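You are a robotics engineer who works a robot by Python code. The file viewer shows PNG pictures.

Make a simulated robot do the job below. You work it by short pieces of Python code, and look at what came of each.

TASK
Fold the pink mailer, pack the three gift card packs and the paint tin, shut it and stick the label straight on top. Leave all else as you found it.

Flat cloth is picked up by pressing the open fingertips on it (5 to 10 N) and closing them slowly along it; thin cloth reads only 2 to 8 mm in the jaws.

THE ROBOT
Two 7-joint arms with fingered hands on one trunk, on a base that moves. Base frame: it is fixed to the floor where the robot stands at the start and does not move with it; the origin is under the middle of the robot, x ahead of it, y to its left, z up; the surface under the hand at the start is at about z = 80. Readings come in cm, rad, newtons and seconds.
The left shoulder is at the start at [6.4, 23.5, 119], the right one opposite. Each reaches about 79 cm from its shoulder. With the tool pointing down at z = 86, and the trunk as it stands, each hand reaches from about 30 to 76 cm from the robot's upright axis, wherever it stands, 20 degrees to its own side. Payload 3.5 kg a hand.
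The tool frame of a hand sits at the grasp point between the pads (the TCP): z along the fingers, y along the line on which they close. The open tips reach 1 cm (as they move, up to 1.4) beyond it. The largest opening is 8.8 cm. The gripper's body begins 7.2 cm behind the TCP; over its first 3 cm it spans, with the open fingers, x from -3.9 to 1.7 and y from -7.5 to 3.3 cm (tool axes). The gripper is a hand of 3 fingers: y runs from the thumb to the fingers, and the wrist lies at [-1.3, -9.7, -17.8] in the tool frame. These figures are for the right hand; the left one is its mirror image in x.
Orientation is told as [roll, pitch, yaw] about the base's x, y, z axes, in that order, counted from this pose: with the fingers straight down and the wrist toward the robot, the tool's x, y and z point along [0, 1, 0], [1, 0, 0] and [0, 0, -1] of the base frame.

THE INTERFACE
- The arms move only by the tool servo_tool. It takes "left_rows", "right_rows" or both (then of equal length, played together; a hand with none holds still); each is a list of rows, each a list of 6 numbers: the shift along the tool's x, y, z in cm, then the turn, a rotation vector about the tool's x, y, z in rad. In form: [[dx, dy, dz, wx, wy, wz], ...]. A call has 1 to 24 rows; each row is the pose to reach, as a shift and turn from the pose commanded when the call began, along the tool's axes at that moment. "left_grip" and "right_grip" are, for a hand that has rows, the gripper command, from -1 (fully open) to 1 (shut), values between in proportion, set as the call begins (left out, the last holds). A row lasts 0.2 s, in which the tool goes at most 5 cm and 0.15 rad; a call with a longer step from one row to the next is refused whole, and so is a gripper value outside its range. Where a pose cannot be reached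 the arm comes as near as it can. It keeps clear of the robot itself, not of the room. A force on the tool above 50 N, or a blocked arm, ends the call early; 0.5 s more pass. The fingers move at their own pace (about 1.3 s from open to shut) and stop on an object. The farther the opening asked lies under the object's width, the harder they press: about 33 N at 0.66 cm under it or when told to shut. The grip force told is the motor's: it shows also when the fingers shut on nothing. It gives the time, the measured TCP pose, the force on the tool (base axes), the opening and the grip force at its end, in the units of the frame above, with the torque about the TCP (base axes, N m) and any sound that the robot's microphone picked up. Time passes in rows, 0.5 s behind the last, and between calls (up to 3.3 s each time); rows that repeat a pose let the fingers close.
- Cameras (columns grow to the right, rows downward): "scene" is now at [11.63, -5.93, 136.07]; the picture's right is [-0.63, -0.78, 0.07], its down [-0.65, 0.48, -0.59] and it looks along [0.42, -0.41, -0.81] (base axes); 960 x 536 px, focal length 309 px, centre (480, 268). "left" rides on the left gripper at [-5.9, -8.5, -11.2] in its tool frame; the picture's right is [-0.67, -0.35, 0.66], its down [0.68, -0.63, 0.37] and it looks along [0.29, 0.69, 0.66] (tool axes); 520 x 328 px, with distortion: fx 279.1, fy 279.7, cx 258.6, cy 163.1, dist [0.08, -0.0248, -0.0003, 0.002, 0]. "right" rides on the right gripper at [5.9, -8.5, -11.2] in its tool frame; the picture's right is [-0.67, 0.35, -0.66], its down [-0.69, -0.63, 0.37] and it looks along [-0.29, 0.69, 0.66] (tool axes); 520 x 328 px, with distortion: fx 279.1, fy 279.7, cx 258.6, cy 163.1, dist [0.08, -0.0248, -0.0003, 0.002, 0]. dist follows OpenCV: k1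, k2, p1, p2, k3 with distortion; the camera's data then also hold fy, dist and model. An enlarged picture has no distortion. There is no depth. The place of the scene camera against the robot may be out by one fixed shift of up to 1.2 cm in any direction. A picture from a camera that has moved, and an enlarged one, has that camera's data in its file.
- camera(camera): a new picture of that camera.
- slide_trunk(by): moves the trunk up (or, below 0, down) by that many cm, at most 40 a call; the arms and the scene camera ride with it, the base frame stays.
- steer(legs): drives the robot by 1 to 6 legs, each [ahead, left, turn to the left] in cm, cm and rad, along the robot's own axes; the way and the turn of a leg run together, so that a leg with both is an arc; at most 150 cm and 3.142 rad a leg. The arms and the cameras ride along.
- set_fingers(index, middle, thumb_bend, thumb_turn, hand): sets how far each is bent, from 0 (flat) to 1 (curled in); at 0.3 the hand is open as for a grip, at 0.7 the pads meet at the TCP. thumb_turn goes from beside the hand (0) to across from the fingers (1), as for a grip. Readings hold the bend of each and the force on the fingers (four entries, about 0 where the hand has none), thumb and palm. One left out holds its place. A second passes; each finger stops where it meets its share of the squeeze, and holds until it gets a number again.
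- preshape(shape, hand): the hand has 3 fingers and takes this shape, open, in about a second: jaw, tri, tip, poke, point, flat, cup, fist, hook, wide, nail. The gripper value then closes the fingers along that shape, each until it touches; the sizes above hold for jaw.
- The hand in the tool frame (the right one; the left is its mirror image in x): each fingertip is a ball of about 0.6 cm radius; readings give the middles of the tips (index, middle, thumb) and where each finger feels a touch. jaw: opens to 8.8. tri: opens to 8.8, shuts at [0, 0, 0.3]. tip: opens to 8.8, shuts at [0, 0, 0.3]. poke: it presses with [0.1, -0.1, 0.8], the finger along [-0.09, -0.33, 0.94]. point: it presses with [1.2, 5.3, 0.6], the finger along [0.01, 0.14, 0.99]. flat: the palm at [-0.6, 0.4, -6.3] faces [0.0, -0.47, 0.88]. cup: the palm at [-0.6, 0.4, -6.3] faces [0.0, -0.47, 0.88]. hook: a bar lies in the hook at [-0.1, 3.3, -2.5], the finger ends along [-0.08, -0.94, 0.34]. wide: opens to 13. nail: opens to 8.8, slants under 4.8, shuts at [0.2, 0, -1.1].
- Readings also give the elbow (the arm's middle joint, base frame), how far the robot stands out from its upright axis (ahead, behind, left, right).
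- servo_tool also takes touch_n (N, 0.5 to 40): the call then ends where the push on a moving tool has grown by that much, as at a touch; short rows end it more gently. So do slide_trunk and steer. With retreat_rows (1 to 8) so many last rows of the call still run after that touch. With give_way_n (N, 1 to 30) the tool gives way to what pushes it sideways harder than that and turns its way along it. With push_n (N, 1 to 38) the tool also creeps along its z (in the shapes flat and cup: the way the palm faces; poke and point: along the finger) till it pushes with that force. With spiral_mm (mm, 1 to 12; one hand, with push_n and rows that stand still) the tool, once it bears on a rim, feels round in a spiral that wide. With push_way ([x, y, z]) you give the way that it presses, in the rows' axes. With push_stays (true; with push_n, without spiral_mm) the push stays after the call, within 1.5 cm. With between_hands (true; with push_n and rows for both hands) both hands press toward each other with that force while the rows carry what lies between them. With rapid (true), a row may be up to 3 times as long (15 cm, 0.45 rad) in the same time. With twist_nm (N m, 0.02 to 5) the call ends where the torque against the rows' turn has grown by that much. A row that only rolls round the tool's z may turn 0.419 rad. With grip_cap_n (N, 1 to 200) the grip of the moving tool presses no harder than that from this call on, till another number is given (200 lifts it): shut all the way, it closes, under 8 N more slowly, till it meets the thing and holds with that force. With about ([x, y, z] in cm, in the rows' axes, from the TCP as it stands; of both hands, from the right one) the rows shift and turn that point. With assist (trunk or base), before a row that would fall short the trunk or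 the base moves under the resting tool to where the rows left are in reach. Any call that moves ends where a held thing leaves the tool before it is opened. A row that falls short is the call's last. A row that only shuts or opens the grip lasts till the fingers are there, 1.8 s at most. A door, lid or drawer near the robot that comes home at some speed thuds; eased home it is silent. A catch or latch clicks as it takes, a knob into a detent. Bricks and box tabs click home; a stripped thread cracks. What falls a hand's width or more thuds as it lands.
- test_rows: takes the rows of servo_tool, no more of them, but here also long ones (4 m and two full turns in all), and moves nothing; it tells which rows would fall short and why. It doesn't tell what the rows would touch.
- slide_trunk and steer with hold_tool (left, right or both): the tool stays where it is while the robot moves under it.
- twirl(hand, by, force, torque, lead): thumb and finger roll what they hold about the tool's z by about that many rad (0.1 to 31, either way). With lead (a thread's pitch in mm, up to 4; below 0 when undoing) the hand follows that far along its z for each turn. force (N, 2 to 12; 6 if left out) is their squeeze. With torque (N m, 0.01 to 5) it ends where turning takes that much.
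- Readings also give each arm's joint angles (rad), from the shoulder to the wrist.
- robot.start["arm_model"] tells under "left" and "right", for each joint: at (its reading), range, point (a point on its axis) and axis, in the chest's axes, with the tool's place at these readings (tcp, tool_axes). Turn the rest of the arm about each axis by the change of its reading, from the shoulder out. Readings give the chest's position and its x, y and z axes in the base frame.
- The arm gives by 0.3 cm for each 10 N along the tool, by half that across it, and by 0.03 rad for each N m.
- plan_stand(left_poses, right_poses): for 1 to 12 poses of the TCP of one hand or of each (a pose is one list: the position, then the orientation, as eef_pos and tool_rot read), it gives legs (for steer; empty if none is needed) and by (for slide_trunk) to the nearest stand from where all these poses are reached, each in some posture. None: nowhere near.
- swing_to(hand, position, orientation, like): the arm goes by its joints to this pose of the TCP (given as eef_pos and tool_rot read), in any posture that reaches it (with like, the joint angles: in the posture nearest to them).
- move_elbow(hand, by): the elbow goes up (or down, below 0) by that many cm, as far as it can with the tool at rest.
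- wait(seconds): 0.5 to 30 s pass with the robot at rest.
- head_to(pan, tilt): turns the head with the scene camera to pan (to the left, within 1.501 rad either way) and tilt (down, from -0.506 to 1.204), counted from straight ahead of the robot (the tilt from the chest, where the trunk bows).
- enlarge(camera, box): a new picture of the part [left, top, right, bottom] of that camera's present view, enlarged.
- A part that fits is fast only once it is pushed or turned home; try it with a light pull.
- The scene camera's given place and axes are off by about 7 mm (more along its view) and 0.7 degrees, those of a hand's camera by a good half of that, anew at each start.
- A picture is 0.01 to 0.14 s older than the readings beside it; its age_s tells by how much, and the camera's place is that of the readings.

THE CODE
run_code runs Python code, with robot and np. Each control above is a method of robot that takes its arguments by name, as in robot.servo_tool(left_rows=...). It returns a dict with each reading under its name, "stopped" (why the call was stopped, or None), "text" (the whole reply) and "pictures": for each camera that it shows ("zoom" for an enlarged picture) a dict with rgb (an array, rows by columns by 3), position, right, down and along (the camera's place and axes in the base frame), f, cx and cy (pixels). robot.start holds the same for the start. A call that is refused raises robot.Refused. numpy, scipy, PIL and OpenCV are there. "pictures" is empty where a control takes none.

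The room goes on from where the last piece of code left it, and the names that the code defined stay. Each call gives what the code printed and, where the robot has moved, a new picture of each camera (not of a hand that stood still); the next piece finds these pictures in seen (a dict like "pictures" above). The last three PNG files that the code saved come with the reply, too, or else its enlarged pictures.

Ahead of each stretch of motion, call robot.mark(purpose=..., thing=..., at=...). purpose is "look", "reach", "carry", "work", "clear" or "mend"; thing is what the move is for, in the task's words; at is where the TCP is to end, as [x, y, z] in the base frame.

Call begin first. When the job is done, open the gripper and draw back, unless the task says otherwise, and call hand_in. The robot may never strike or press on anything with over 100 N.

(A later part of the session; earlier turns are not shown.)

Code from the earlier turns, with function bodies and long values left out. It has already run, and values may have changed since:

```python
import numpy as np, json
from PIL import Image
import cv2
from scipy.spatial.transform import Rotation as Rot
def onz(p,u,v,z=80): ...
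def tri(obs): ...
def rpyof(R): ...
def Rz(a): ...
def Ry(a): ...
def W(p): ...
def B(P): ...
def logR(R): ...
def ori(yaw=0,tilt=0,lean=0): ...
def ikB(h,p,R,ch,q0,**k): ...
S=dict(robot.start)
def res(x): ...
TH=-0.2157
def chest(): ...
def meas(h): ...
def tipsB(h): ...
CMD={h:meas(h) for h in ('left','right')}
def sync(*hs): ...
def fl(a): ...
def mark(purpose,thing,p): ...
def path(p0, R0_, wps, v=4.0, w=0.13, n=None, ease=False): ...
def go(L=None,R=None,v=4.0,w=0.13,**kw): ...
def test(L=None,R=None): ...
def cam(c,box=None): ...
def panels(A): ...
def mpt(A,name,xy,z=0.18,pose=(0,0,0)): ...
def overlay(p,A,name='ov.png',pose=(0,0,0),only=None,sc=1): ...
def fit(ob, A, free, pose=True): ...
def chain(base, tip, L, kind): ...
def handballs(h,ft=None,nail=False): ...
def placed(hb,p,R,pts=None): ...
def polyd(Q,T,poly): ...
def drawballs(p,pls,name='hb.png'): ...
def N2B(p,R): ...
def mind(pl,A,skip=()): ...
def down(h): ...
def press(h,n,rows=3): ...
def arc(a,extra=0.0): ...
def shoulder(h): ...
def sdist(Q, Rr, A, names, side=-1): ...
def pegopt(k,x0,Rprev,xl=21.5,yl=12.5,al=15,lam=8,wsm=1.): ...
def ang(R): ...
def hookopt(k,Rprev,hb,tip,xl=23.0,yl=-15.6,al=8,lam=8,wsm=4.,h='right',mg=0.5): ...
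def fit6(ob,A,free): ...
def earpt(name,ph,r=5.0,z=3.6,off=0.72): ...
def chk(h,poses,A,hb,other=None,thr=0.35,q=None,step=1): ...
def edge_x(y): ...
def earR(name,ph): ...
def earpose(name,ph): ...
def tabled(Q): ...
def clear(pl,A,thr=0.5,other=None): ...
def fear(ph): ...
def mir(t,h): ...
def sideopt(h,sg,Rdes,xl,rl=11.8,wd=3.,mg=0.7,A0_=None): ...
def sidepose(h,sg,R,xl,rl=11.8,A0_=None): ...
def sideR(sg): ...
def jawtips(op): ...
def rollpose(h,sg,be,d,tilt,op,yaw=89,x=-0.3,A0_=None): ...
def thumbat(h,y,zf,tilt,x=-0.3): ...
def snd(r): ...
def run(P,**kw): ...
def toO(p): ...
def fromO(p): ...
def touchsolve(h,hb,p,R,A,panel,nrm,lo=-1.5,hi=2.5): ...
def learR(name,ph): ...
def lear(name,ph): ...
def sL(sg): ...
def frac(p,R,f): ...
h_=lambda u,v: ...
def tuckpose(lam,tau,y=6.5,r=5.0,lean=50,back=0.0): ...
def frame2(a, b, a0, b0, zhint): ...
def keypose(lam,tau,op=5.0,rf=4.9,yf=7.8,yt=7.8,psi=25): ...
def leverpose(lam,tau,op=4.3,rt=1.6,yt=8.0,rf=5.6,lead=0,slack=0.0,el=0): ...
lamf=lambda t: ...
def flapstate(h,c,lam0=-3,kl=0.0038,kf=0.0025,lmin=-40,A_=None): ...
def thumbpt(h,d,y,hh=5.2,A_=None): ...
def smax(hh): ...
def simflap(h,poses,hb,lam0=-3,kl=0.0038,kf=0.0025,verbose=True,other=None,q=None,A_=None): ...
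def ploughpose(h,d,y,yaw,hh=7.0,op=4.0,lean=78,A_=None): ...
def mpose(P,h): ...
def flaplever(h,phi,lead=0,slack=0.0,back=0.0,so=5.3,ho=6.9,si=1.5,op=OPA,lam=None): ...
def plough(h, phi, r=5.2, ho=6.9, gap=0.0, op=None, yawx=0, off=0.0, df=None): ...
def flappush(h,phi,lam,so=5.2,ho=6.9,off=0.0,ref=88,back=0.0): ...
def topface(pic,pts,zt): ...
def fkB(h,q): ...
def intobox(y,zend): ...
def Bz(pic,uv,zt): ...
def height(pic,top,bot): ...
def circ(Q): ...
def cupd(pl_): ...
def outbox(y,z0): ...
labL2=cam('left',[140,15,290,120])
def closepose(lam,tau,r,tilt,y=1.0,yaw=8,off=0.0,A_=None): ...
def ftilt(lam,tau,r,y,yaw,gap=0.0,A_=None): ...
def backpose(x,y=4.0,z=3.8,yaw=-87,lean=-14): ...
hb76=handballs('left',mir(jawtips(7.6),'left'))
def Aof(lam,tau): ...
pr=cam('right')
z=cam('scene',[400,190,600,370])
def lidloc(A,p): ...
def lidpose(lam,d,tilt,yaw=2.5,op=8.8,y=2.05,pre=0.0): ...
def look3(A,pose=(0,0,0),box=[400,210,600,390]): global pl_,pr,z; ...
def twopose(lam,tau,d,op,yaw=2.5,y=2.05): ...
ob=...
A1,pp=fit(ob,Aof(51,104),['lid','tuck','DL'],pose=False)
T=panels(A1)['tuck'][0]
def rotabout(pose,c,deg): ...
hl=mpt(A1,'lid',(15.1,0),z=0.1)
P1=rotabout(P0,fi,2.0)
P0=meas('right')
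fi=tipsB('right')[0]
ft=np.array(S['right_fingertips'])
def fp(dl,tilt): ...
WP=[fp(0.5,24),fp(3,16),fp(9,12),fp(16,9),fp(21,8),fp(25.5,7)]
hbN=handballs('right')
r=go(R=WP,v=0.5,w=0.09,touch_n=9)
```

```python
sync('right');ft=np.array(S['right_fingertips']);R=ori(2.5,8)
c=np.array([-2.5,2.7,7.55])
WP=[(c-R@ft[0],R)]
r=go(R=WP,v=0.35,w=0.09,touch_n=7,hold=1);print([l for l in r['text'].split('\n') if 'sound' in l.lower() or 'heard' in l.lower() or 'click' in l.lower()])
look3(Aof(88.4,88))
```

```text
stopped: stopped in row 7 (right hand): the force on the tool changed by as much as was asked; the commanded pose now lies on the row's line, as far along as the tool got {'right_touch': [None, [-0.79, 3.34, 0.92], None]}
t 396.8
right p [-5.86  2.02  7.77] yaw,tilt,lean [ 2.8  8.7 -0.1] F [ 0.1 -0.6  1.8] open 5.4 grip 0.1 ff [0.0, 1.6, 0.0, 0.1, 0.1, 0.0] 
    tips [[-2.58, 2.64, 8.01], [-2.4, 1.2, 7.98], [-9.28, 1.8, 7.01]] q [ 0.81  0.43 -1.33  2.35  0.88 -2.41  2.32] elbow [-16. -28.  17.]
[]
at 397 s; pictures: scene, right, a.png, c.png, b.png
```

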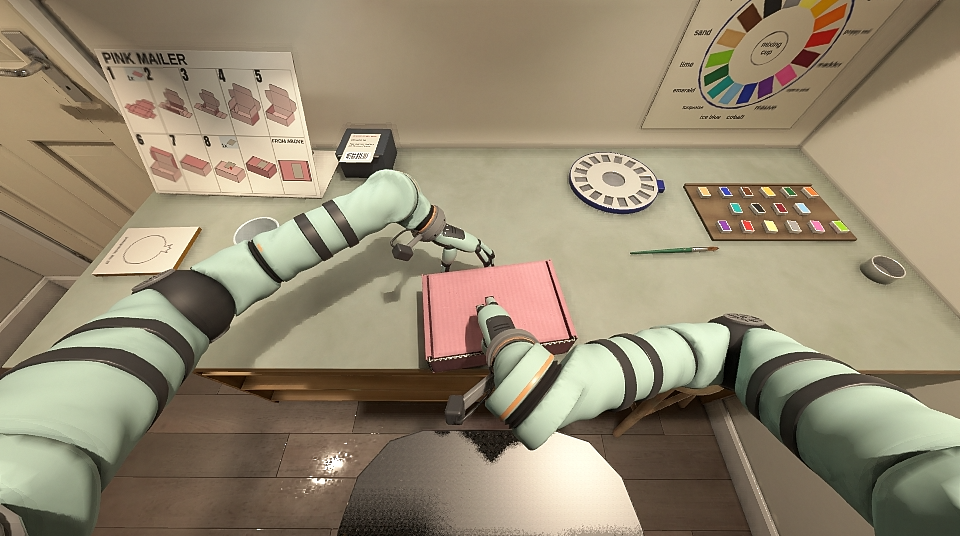

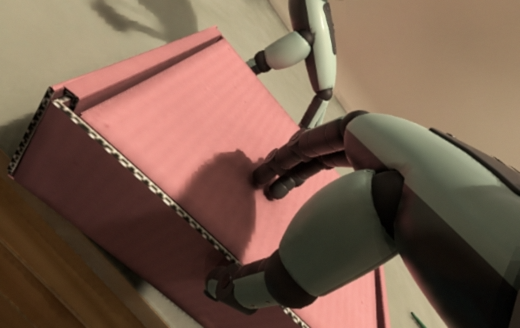

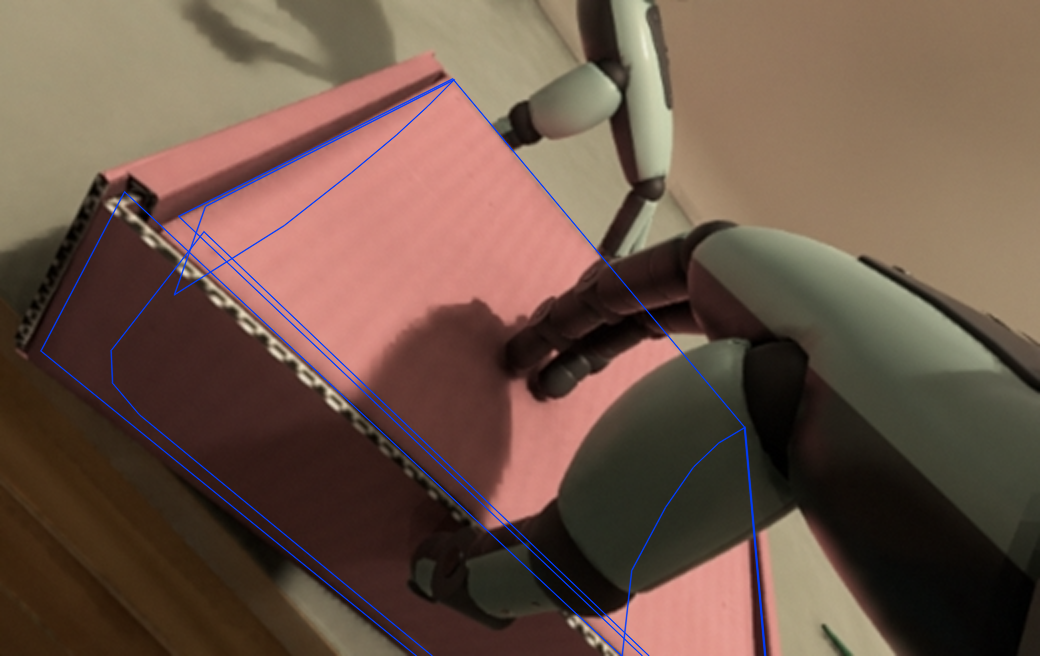

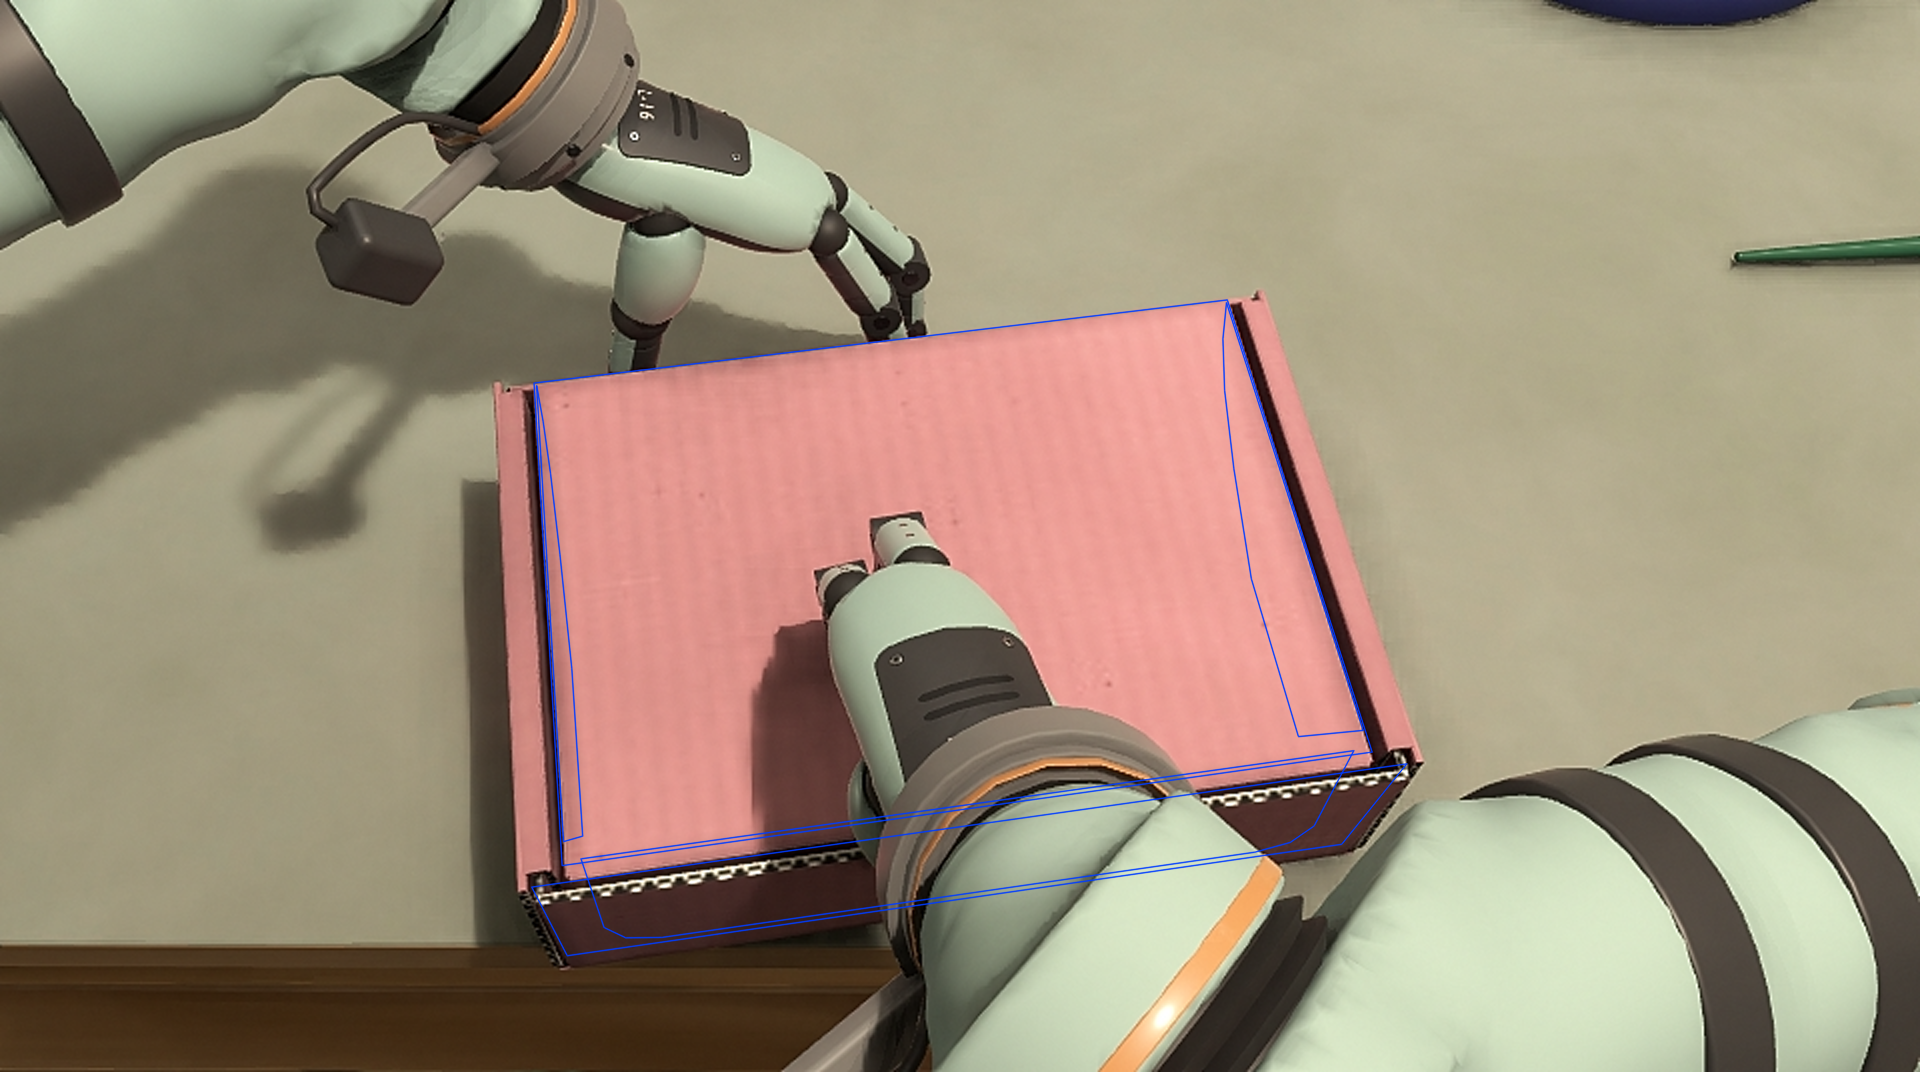

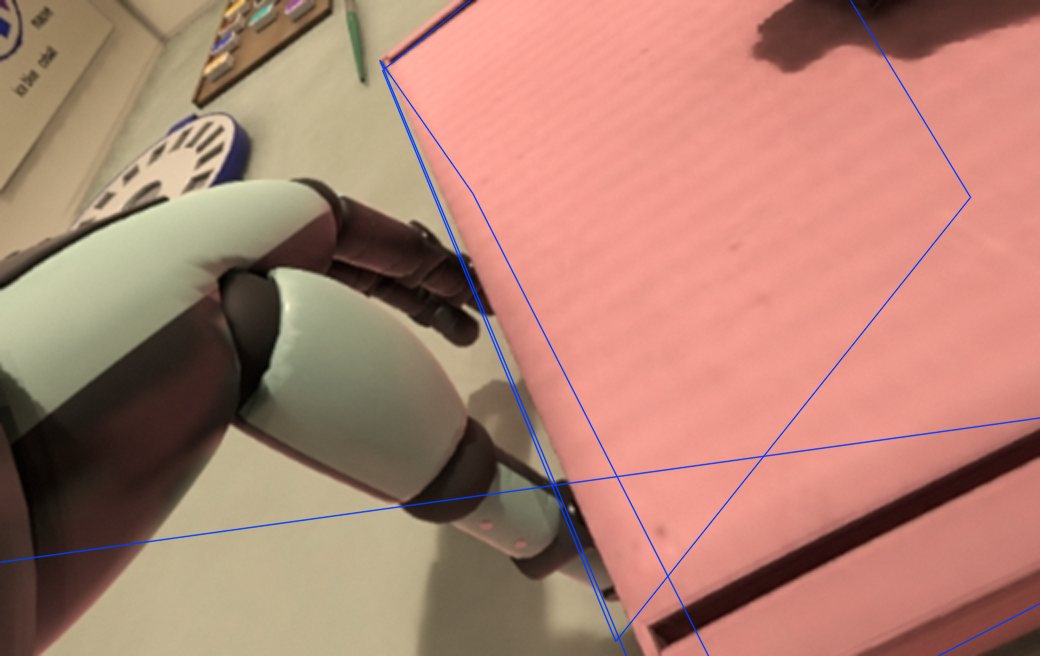

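```python
labS2=cam('scene',[325,115,410,185]);Image.fromarray(labS2['rgb']).save('a.png')
zb=cam('scene',[195,130,325,200]);Image.fromarray(zb['rgb']).save('b.png')
Image.fromarray(cv2.resize(labL2['rgb'],None,fx=2,fy=2,interpolation=cv2.INTER_CUBIC) if labL2['rgb'].shape[1]<700 else labL2['rgb']).save('c.png')
print(shoulder('left'),shoulder('right'),chest()[0],B(labS2['position']))
print([edge_x(y) for y in (-30,0,30)])
```

```text
[-27.322  29.458  38.993] [-35.645 -17.352  37.634] [-36.523   6.868  37.86 ] [-23.928   5.71   54.182]
[np.float64(-13.22147792408217), np.float64(-8.996553121283307), np.float64(-4.7716283184844475)]
at 397 s; pictures: a.png, b.png, c.png
```

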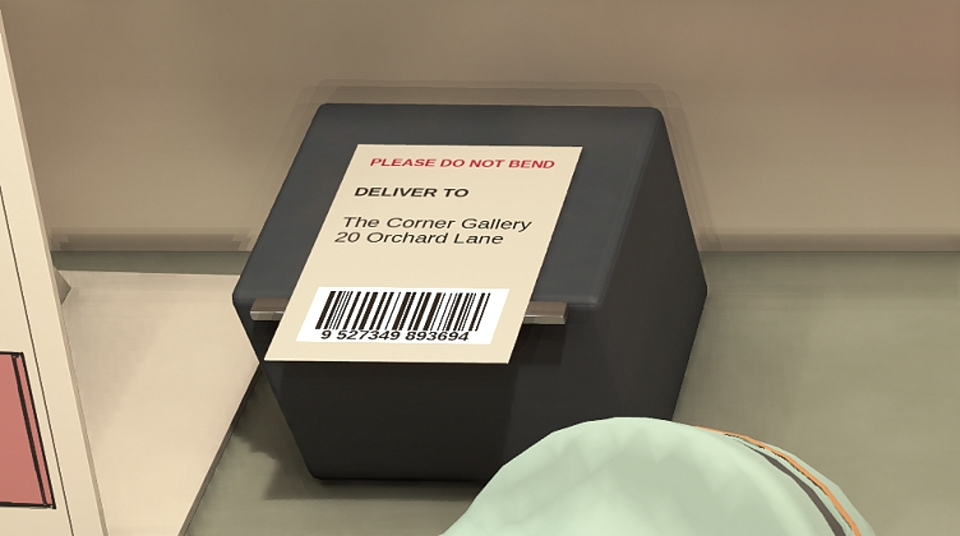

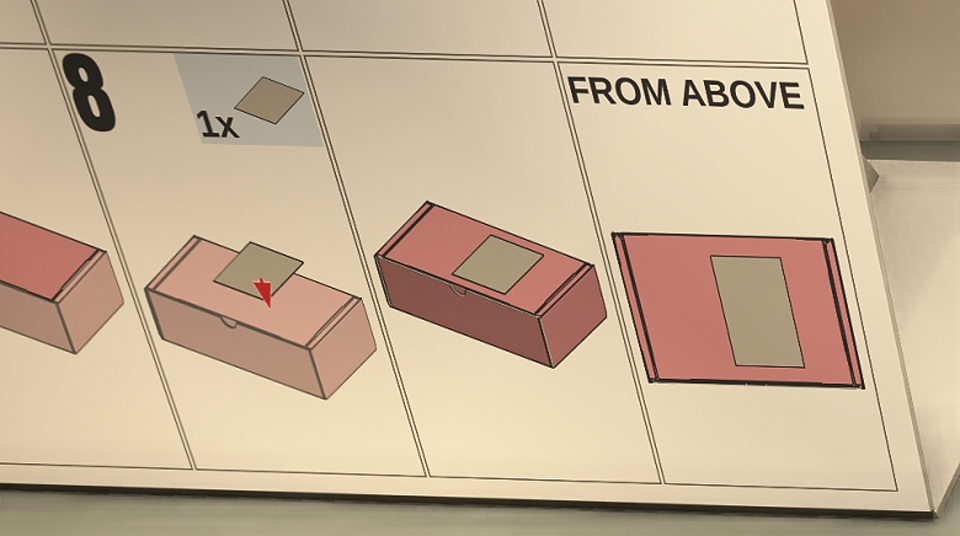

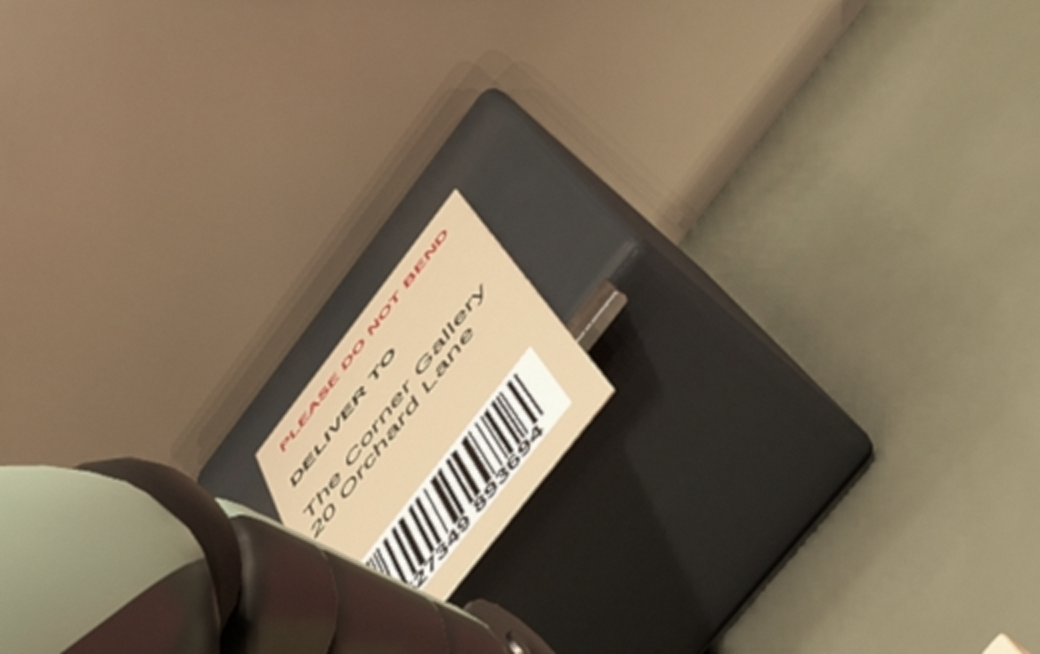

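```python
cS={'FL':(264.5,359.5),'FR':(508.5,363),'BR':(583,147),'BL':(358,144.5)}
cL={'BR':h_(456,189),'FR':h_(615,390),'BL':h_(256,456)}
for k in cL:
    X,e=tri([(labS2,*cS[k]),(labL2,*cL[k])]);print(k,B(X).round(2),e)
for zz in (7.25,):
    LC={k:B(onz(labS2,*v,80.05+zz)) for k,v in cS.items()};print({k:v.round(2) for k,v in LC.items()})
X,e=tri([(labS2,566,316),(labL2,*h_(627,298))]);print('bar right front top',B(X).round(2),e)
X,e=tri([(labS2,598,303),(labL2,*h_(640,243))]);print('body right front top',B(X).round(2),e)
print('body left front foot',B(onz(labS2,313,478,80.05)).round(2),'right foot',Bz(labL2,(874,452),0).round(2))
lc=sum(LC.values())/4;ax=(LC['BL']+LC['BR']-LC['FL']-LC['FR'])/2;print(lc,np.linalg.norm(ax),np.degrees(np.arctan2(ax[1],ax[0])),np.linalg.norm(LC['FL']-LC['FR']),np.degrees(np.arctan2(*(LC['FR']-LC['FL'])[:2]*[1,-1])))
fe=(LC['FL']+LC['FR'])/2;ax/=np.linalg.norm(ax);lyaw=np.degrees(np.arctan2(ax[1],ax[0]))
gp=fe+1.0*ax
rng=np.random.default_rng(0)
for nm,R in [('palm up',ori(180+lyaw,-90)),('palm down',ori(lyaw,66))]:
    p=gp-R@[0,0,.3];sol=[]
    for k in range(25):
        q0=np.array(S['left_joint angles'])+rng.normal(0,.9,7)*(k>0)
        q,e,pts=ikB('left',p,R,chest(),q0,it=60);sol.append((round(e,2),q.round(2).tolist(),pts[3].round(0).tolist()))
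    print(nm,p.round(2));[print('  ',s) for s in sorted(sol)[:6]]
    print(robot.plan_stand(left_poses=[fl(W(p))+fl(rpyof(Rz(TH)@R))])['text'])
```

```text
BR [53.19 20.94  7.07] [0.08, 0.08]
FR [41.77 22.84  7.03] [0.08, 0.08]
BL [54.71 28.62  6.93] [0.08, 0.08]
{'FL': array([42.88, 30.41,  7.25]), 'FR': array([41.59, 22.83,  7.25]), 'BR': array([53.  , 20.94,  7.25]), 'BL': array([54.27, 28.55,  7.25])}
bar right front top [44.41 21.24  6.61] [0.16, 0.16]
body right front top [44.77 20.23  6.78] [0.1, 0.1]
body left front foot [46.31 31.84  0.  ] right foot [43.97 20.31  0.  ]
[47.935 25.683  7.25 ] 11.554843152915257 -9.326270974810086 7.697748284872395 -9.640911108620047
palm up [42.92 26.51  7.25]
   (np.float64(0.0), [0.97, 0.49, -0.5, 0.72, 0.72, -0.62, -2.69], [-2.0, 35.0, 23.0])
   (np.float64(0.0), [0.97, 0.49, -0.48, 0.72, 0.71, -0.62, -2.7], [-2.0, 35.0, 23.0])
   (np.float64(0.0), [0.97, 0.5, -0.51, 0.72, 0.72, -0.61, -2.69], [-2.0, 35.0, 23.0])
   (np.float64(0.0), [0.98, 0.5, -0.53, 0.72, 0.73, -0.61, -2.68], [-2.0, 35.0, 23.0])
   (np.float64(0.0), [0.98, 0.51, -0.56, 0.72, 0.74, -0.6, -2.66], [-2.0, 35.0, 23.0])
   (np.float64(0.0), [0.98, 0.51, -0.56, 0.72, 0.74, -0.6, -2.66], [-2.0, 35.0, 23.0])
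solution.py:74: UserWarning: Gimbal lock detected. Setting third angle to zero since it is not possible to uniquely determine all angles.
legs: []
by: -20.0
palm down [42.95 26.5   7.37]
   (np.float64(1.69), [1.12, 0.37, -2.06, 0.15, 1.98, 0.99, -0.14], [-2.0, 30.0, 22.0])
   (np.float64(2.08), [1.04, 0.23, 0.9, 0.17, -1.04, 0.87, 0.06], [-2.0, 30.0, 22.0])
   (np.float64(2.31), [1.08, 0.28, 0.98, 0.05, -1.1, 0.92, -0.02], [-1.0, 31.0, 24.0])
   (np.float64(2.38), [1.11, 0.32, -2.23, 0.05, -0.51, -0.97, -2.7], [-3.0, 29.0, 21.0])
   (np.float64(2.5), [1.07, 0.34, -0.51, 0.05, 0.36, 0.92, -0.04], [-1.0, 29.0, 24.0])
   (np.float64(2.5), [1.14, 0.51, -1.74, 0.44, -0.82, -1.04, -2.94], [-1.0, 33.0, 24.0])
legs: []
by: -20.0
at 397 s; pictures: scene
```

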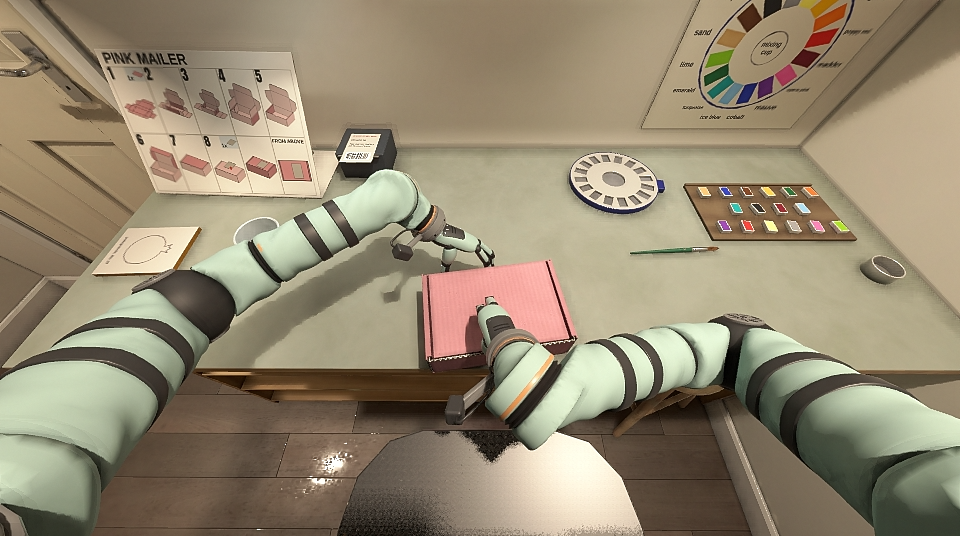

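```python
ASH={**Aof(89.5,85),'K':91}
hbL0=handballs('left',jawtips(0.05)*[-1,1,1])
def layL(pitch,g=0.9,yaw=0,off=(0,0),lift=0.0,byaw=0):
    # far edge on the lid, label along tool z turned by -yaw
    Q=Ry(np.radians(pitch));far=np.array([5.77,-2.0,7.55+lift]);pin=far-Q@np.array([11.54-g,0,0]);R=Q@ori(180+yaw,-90)
    Z=Rz(np.radians(byaw));return (Z@(pin-R@[0,0,.3])+[*off,0],Z@R)
for pitch in (10,13,16,19,22):
    p,R=layL(pitch);print(pitch,p.round(2),clear(placed(hbL0,p,R),ASH,0.6))
q0=np.array([0.97,0.49,-0.5,0.72,0.72,-0.62,-2.69])
for off,byaw,yaw in [((0,0),0,0),((3,0),0,0),((6,0),0,0),((10,0),0,0),((3,0),-8,0),((3,0),-8,-15),((6,0),-8,-15),((3,0),-8,-30),((10,5),-8,-15)]:
    p,R=layL(17,yaw=yaw,off=off,byaw=byaw);q=q0.copy()
    for pp_,RR in path(gp,ori(180+lyaw+yaw,-90),[(gp+[-8,1,6],ori(180+lyaw+yaw,-90)),(p,R)],3,.1): q,e,pts=ikB('left',pp_,RR,chest(),q,it=12)
    print(off,byaw,yaw,q.round(2),round(e,2),'elbow',pts[3].round(0),'wrist',pts[5].round(0))
```

```text
10 [-5.   -2.    9.45] [('F', 'i0', -0.4), ('F', 'i1', -0.4), ('F', 'm0', -0.5), ('F', 'm1', -0.5), ('lid', 'i0', 0.2), ('lid', 'i1', -0.3), ('lid', 'i2', -0.1), ('lid', 'm0', 0.2), ('lid', 'm1', -0.8), ('lid', 'm2', -0.6), ('tuck', 'i0', 0.2), ('tuck', 'i1', -0.3), ('tuck', 'm0', 0.1), ('tuck', 'm1', -0.7)]
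13 [-4.89 -2.   10.01] [('F', 'i0', 0.2), ('F', 'i1', 0.2), ('F', 'm0', -0.5), ('F', 'm1', -0.5), ('lid', 'i1', 0.4), ('lid', 'i2', 0.6), ('lid', 'm0', 0.2), ('lid', 'm1', -0.4), ('lid', 'm2', 0.0), ('tuck', 'i1', 0.4), ('tuck', 'm0', 0.2), ('tuck', 'm1', -0.4)]
16 [-4.75 -2.   10.57] [('F', 'm0', 0.1), ('F', 'm1', 0.1), ('lid', 'm0', 0.5), ('lid', 'm1', 0.3), ('tuck', 'm0', 0.5), ('tuck', 'm1', 0.3)]
19 [-4.57 -2.   11.11] []
22 [-4.37 -2.   11.65] []
(0, 0) 0 0 [ 0.22 -0.26 -1.03  1.98  0.31 -2.52 -1.25] 0.0 elbow [-27.  19.   9.] wrist [-19.  -3.  25.]
(3, 0) 0 0 [ 0.3  -0.24 -0.95  1.94  0.36 -2.49 -1.27] 0.0 elbow [-24.  19.  10.] wrist [-16.  -3.  25.]
(6, 0) 0 0 [ 0.38 -0.23 -0.87  1.9   0.4  -2.44 -1.31] 0.0 elbow [-22.  19.  10.] wrist [-13.  -3.  25.]
(10, 0) 0 0 [ 0.48 -0.2  -0.78  1.82  0.44 -2.36 -1.36] 0.0 elbow [-19.  20.  11.] wrist [-9. -3. 25.]
(3, 0) -8 0 [ 0.28 -0.17 -0.96  2.05  0.4  -2.43 -1.42] 0.0 elbow [-24.  22.   9.] wrist [-16.  -1.  25.]
(3, 0) -8 -15 [ 0.67  0.23 -1.12  2.21  0.91 -2.33 -1.11] 0.0 elbow [-11.  30.  13.] wrist [-15.   4.  25.]
(6, 0) -8 -15 [ 0.75  0.29 -1.1   2.16  0.94 -2.21 -1.15] 0.0 elbow [-9. 31. 15.] wrist [-12.   4.  25.]
(3, 0) -8 -30 [ 0.64  0.39 -1.07  2.29  0.84 -1.93 -1.5 ] 0.0 elbow [-11.  35.  14.] wrist [-13.   8.  25.]
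(10, 5) -8 -15 [ 0.78  0.52 -1.05  2.21  0.96 -2.   -1.26] 0.0 elbow [-7. 37. 17.] wrist [-8.  9. 25.]
at 397 s; pictures: none, as the robot has not moved
```

```python
for off,byaw in [((6,0),-8),((10,0),-8),((14,0),-8),((6,0),-20),((10,0),-20),((10,4),-20),((10,0),-30),((10,8),-8),((14,8),-8)]:
    p,R=layL(18,off=off,byaw=byaw);q=q0.copy()
    for pp_,RR in path(gp,ori(180+lyaw,-90),[(gp+[-8,1,6],ori(180+lyaw,-90)),(p,R)],3,.1): q,e,pts=ikB('left',pp_,RR,chest(),q,it=12)
    print(off,byaw,q.round(2),round(e,2),'elbow',pts[3].round(0),'wrist',pts[5].round(0))
print('brush tip',B(onz(seen['scene'] if False else cam('scene'),630,253,80.5)).round(1))
print(S.get('left_joint angles'))
```

```text
(6, 0) -8 [ 0.37 -0.16 -0.87  2.    0.48 -2.42 -1.44] 0.0 elbow [-22.  21.   9.] wrist [-13.  -1.  26.]
(10, 0) -8 [ 0.47 -0.13 -0.77  1.92  0.53 -2.34 -1.49] 0.0 elbow [-19.  22.  10.] wrist [-9. -1. 26.]
(14, 0) -8 [ 0.56 -0.09 -0.7   1.83  0.56 -2.25 -1.54] 0.0 elbow [-16.  22.  11.] wrist [-5. -1. 26.]
(6, 0) -20 [ 0.37 -0.02 -0.86  2.13  0.62 -2.35 -1.6 ] 0.0 elbow [-20.  25.   9.] wrist [-13.   3.  26.]
(10, 0) -20 [ 0.47  0.02 -0.78  2.05  0.68 -2.27 -1.64] 0.0 elbow [-17.  26.  10.] wrist [-9.  3. 26.]
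(10, 4) -20 [ 0.43  0.13 -0.74  2.17  0.75 -2.29 -1.65] 0.0 elbow [-17.  29.   9.] wrist [-9.  7. 26.]
(10, 0) -30 [ 0.51  0.18 -0.78  2.13  0.83 -2.17 -1.75] 0.0 elbow [-15.  30.  11.] wrist [-8.  6. 26.]
(10, 8) -8 [ 0.35  0.04 -0.7   2.17  0.64 -2.39 -1.55] 0.0 elbow [-20.  28.   9.] wrist [-9.  7. 26.]
(14, 8) -8 [ 0.45  0.09 -0.63  2.07  0.69 -2.31 -1.58] 0.0 elbow [-17.  28.  10.] wrist [-5.  7. 26.]
brush tip [ 11.4 -32.1   0.5]
[0.93, 0.604, -0.901, 1.48, 1.894, -1.321, -0.145]
at 397 s; pictures: none, as the robot has not moved
```

```python
sync('left');sync('right')
ZL=7.1
gp=np.r_[(fe+0.95*ax)[:2],ZL]+[0.1,0,0]
RG=ori(180+lyaw,-90)
pre=gp-4.5*ax-RG@[0,0,.3]
Ra,Rb=CMD['left'][1],RG
sl=lambda f:Ra@Rot.from_rotvec(f*logR(Ra.T@Rb)).as_matrix()
WL=[(np.array([14,6.5,7.5]),sl(0.08)),(np.array([23,15,11.5]),sl(0.45)),(np.array([32,25,10]),sl(0.87)),(pre,RG)]
PL=path(*CMD['left'],WL,3.5,.12)
hb5=handballs('left',jawtips(5.0)*[-1,1,1])
cupc=np.array([22.7,44.5]);q=np.array(S['left_joint angles'])
for i,(p,R) in enumerate(PL):
    q,e,pts=ikB('left',p,R,chest(),q,it=12);N,Q,Rr=placed(hb76,p,R,pts)
    dc=np.hypot(np.maximum(0,np.linalg.norm(Q[:,:2]-cupc,axis=1)-4.6),np.maximum(0,Q[:,2]-7.2))-Rr
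    print(i,p.round(1),q.round(2),round(e,1),'elb',pts[3].round(0),'cup',dc.min().round(1),'zmin',(Q[:,2]-Rr).min().round(1),clear((N,Q,Rr),ASH,0.8)[:3])
test(L=PL)
ft=np.array(S['right_fingertips']);Rp=ori(2.5,22)
tp=lambda x,y,z,R=Rp:(np.array([x,y,z])-R@ft[2],R)
WR=[tp(-9.5,2.5,5.9),tp(0,2.5,5.9)]
for w in WR: print((w[0]+ft@w[1].T).round(2).tolist())
test(R=WR)
```

```text
0 [11.3  5.3  5.6] [ 1.01  0.6  -0.9   1.4   1.94 -1.4  -0.21] 0.0 elb [-2. 37. 24.] cup 20.9 zmin 4.3 []
1 [13.9  6.4  7.4] [ 1.07  0.61 -0.9   1.34  1.98 -1.48 -0.27] 0.0 elb [-1. 36. 26.] cup 21.6 zmin 6.0 []
2 [15.1  7.6  8. ] [ 1.11  0.62 -0.91  1.33  1.97 -1.53 -0.32] 0.0 elb [-0. 36. 27.] cup 22.1 zmin 6.4 []
3 [16.3  8.7  8.5] [ 1.13  0.63 -0.92  1.33  1.95 -1.57 -0.38] 0.0 elb [-0. 36. 27.] cup 22.6 zmin 6.8 []
4 [17.5  9.8  9. ] [ 1.16  0.64 -0.93  1.33  1.92 -1.6  -0.43] 0.0 elb [ 0. 36. 28.] cup 23.0 zmin 7.1 []
5 [18.7 10.9  9.6] [ 1.17  0.65 -0.94  1.34  1.88 -1.63 -0.5 ] 0.0 elb [ 0. 36. 29.] cup 23.3 zmin 7.3 []
6 [19.8 12.  10.1] [ 1.19  0.67 -0.95  1.35  1.84 -1.65 -0.56] 0.0 elb [ 0. 37. 29.] cup 23.6 zmin 7.5 []
7 [21.  13.1 10.6] [ 1.19  0.68 -0.95  1.37  1.79 -1.67 -0.63] 0.0 elb [ 1. 37. 30.] cup 23.1 zmin 7.7 []
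8 [22.2 14.3 11.1] [ 1.2   0.7  -0.96  1.39  1.74 -1.67 -0.7 ] 0.0 elb [ 0. 37. 30.] cup 22.5 zmin 8.0 []
9 [23.3 15.4 11.4] [ 1.19  0.72 -0.96  1.41  1.68 -1.67 -0.78] 0.0 elb [ 0. 38. 30.] cup 21.9 zmin 8.0 []
10 [24.4 16.5 11.3] [ 1.17  0.74 -0.96  1.44  1.59 -1.64 -0.87] 0.0 elb [ 0. 39. 30.] cup 21.2 zmin 7.5 []
11 [25.4 17.7 11.1] [ 1.15  0.76 -0.97  1.46  1.51 -1.61 -0.96] 0.0 elb [-0. 39. 29.] cup 20.6 zmin 7.1 []
12 [26.5 18.8 10.9] [ 1.13  0.78 -0.97  1.48  1.42 -1.57 -1.05] 0.0 elb [-1. 40. 29.] cup 20.0 zmin 6.7 []
13 [27.5 20.  10.7] [ 1.1   0.8  -0.98  1.5   1.33 -1.51 -1.15] 0.0 elb [-1. 41. 29.] cup 18.9 zmin 6.3 []
14 [28.5 21.2 10.6] [ 1.07  0.83 -0.98  1.51  1.23 -1.44 -1.25] 0.0 elb [-2. 42. 28.] cup 17.6 zmin 6.0 []
15 [29.6 22.3 10.4] [ 1.04  0.85 -0.99  1.52  1.13 -1.36 -1.36] 0.0 elb [-2. 43. 28.] cup 16.2 zmin 5.6 []
16 [30.6 23.5 10.2] [ 1.02  0.88 -1.    1.52  1.04 -1.26 -1.46] 0.0 elb [-3. 44. 28.] cup 14.9 zmin 5.2 []
17 [31.7 24.6 10.1] [ 0.99  0.9  -1.01  1.51  0.94 -1.15 -1.57] 0.0 elb [-3. 45. 28.] cup 13.6 zmin 4.7 []
18 [33.7 25.6  9.3] [ 0.98  0.89 -1.03  1.42  0.83 -1.   -1.7 ] 0.0 elb [-4. 44. 27.] cup 12.0 zmin 3.7 []
19 [36.1 26.4  8.2] [ 0.99  0.86 -1.06  1.28  0.74 -0.81 -1.84] 0.0 elb [-3. 44. 27.] cup 10.3 zmin 2.4 []
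20 [38.5 27.2  7.1] [ 1.    0.81 -1.1   1.11  0.65 -0.6  -1.99] 0.0 elb [-3. 42. 26.] cup 9.0 zmin 1.1 []
every row is in reach
left fingertips at the last pose, as now bent (base frame): [[74.5, -11.3, 82.9], [74.2, -12.7, 82.9], [74.3, -11.8, 91.8]]
[[-3.21, 3.29, 8.42], [-3.03, 1.85, 8.41], [-9.5, 2.5, 5.9]]
[[6.29, 3.29, 8.42], [6.47, 1.85, 8.41], [0.0, 2.5, 5.9]]
every row is in reach
right fingertips at the last pose, as now bent (base frame): [[40.1, -33.2, 88.4], [40.2, -34.6, 88.4], [33.9, -33.5, 85.9]]
at 397 s; pictures: scene
```

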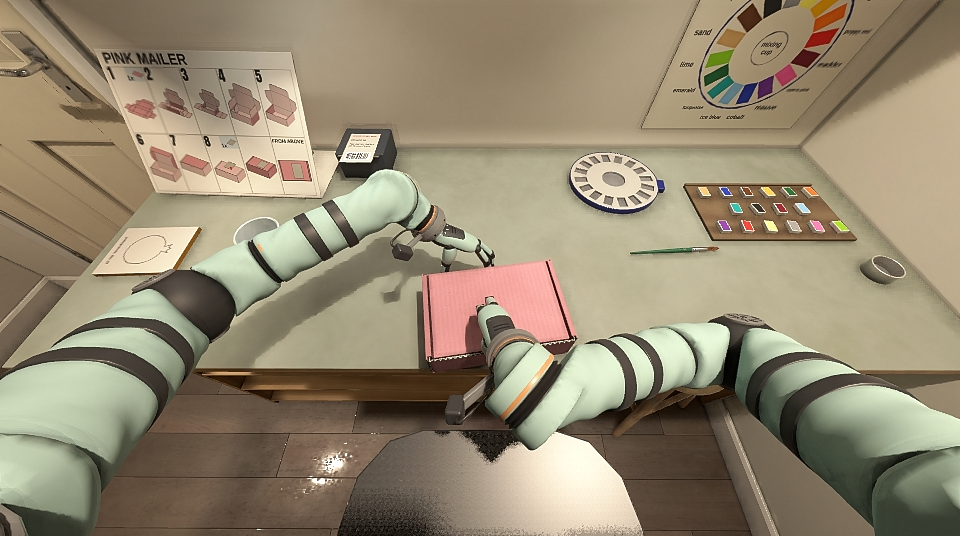

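```python
n=len(PL)
PR=path(*CMD['right'],[WR[0]],1,.1,n=6)+path(*WR[0],[WR[1]],1,.1,n=n-6)
print(len(PR),n)
mark('reach','label',gp)
r=run({'left':PL,'right':PR},left_grip=1-3.0/4.4)
pl_=cam('left');Image.fromarray(cv2.resize(pl_['rgb'],None,fx=2,fy=2,interpolation=cv2.INTER_CUBIC)).save('b.png')
z=cam('scene',[410,200,590,340]);Image.fromarray(cv2.resize(z['rgb'],None,fx=2,fy=2,interpolation=cv2.INTER_CUBIC)).save('c.png')
zl=cam('scene',[315,115,400,195]);Image.fromarray(zl['rgb']).save('a.png')
```

```text
21 21
stopped: None {'right_touch': [None, None, [-0.09, -2.89, 0.5]]}
t 401.6
left p [38.41 27.35  7.22] yaw,tilt,lean [170.6 -90.   -0.3] F [-0.6  0.9  0.3] open 2.96 grip 0.1 ff [0.1, 0.0, 0.0, 0.0, 0.1, 0.1] 
    tips [[38.76, 27.77, 5.22], [38.55, 26.42, 5.09], [38.55, 27.28, 9.3]] q [ 1.    0.83 -1.1   1.14  0.65 -0.61 -1.98] elbow [-3. 42. 27.]
right p [3.01 2.7  7.39] yaw,tilt,lean [ 3.  21.9  0.1] F [ 0.4 -0.5 -0.7] open 5.79 grip 0.0 ff [0.0, 0.0, 0.1, 0.0, 0.4, 0.1] 
    tips [[6.14, 3.32, 8.38], [6.25, 1.97, 8.31], [0.0, 2.5, 5.82]] q [ 1.06  0.48 -1.49  2.13  0.59 -2.02  2.31] elbow [-11. -28.  23.]
at 402 s; pictures: scene, right, left, b.png, c.png, a.png
```

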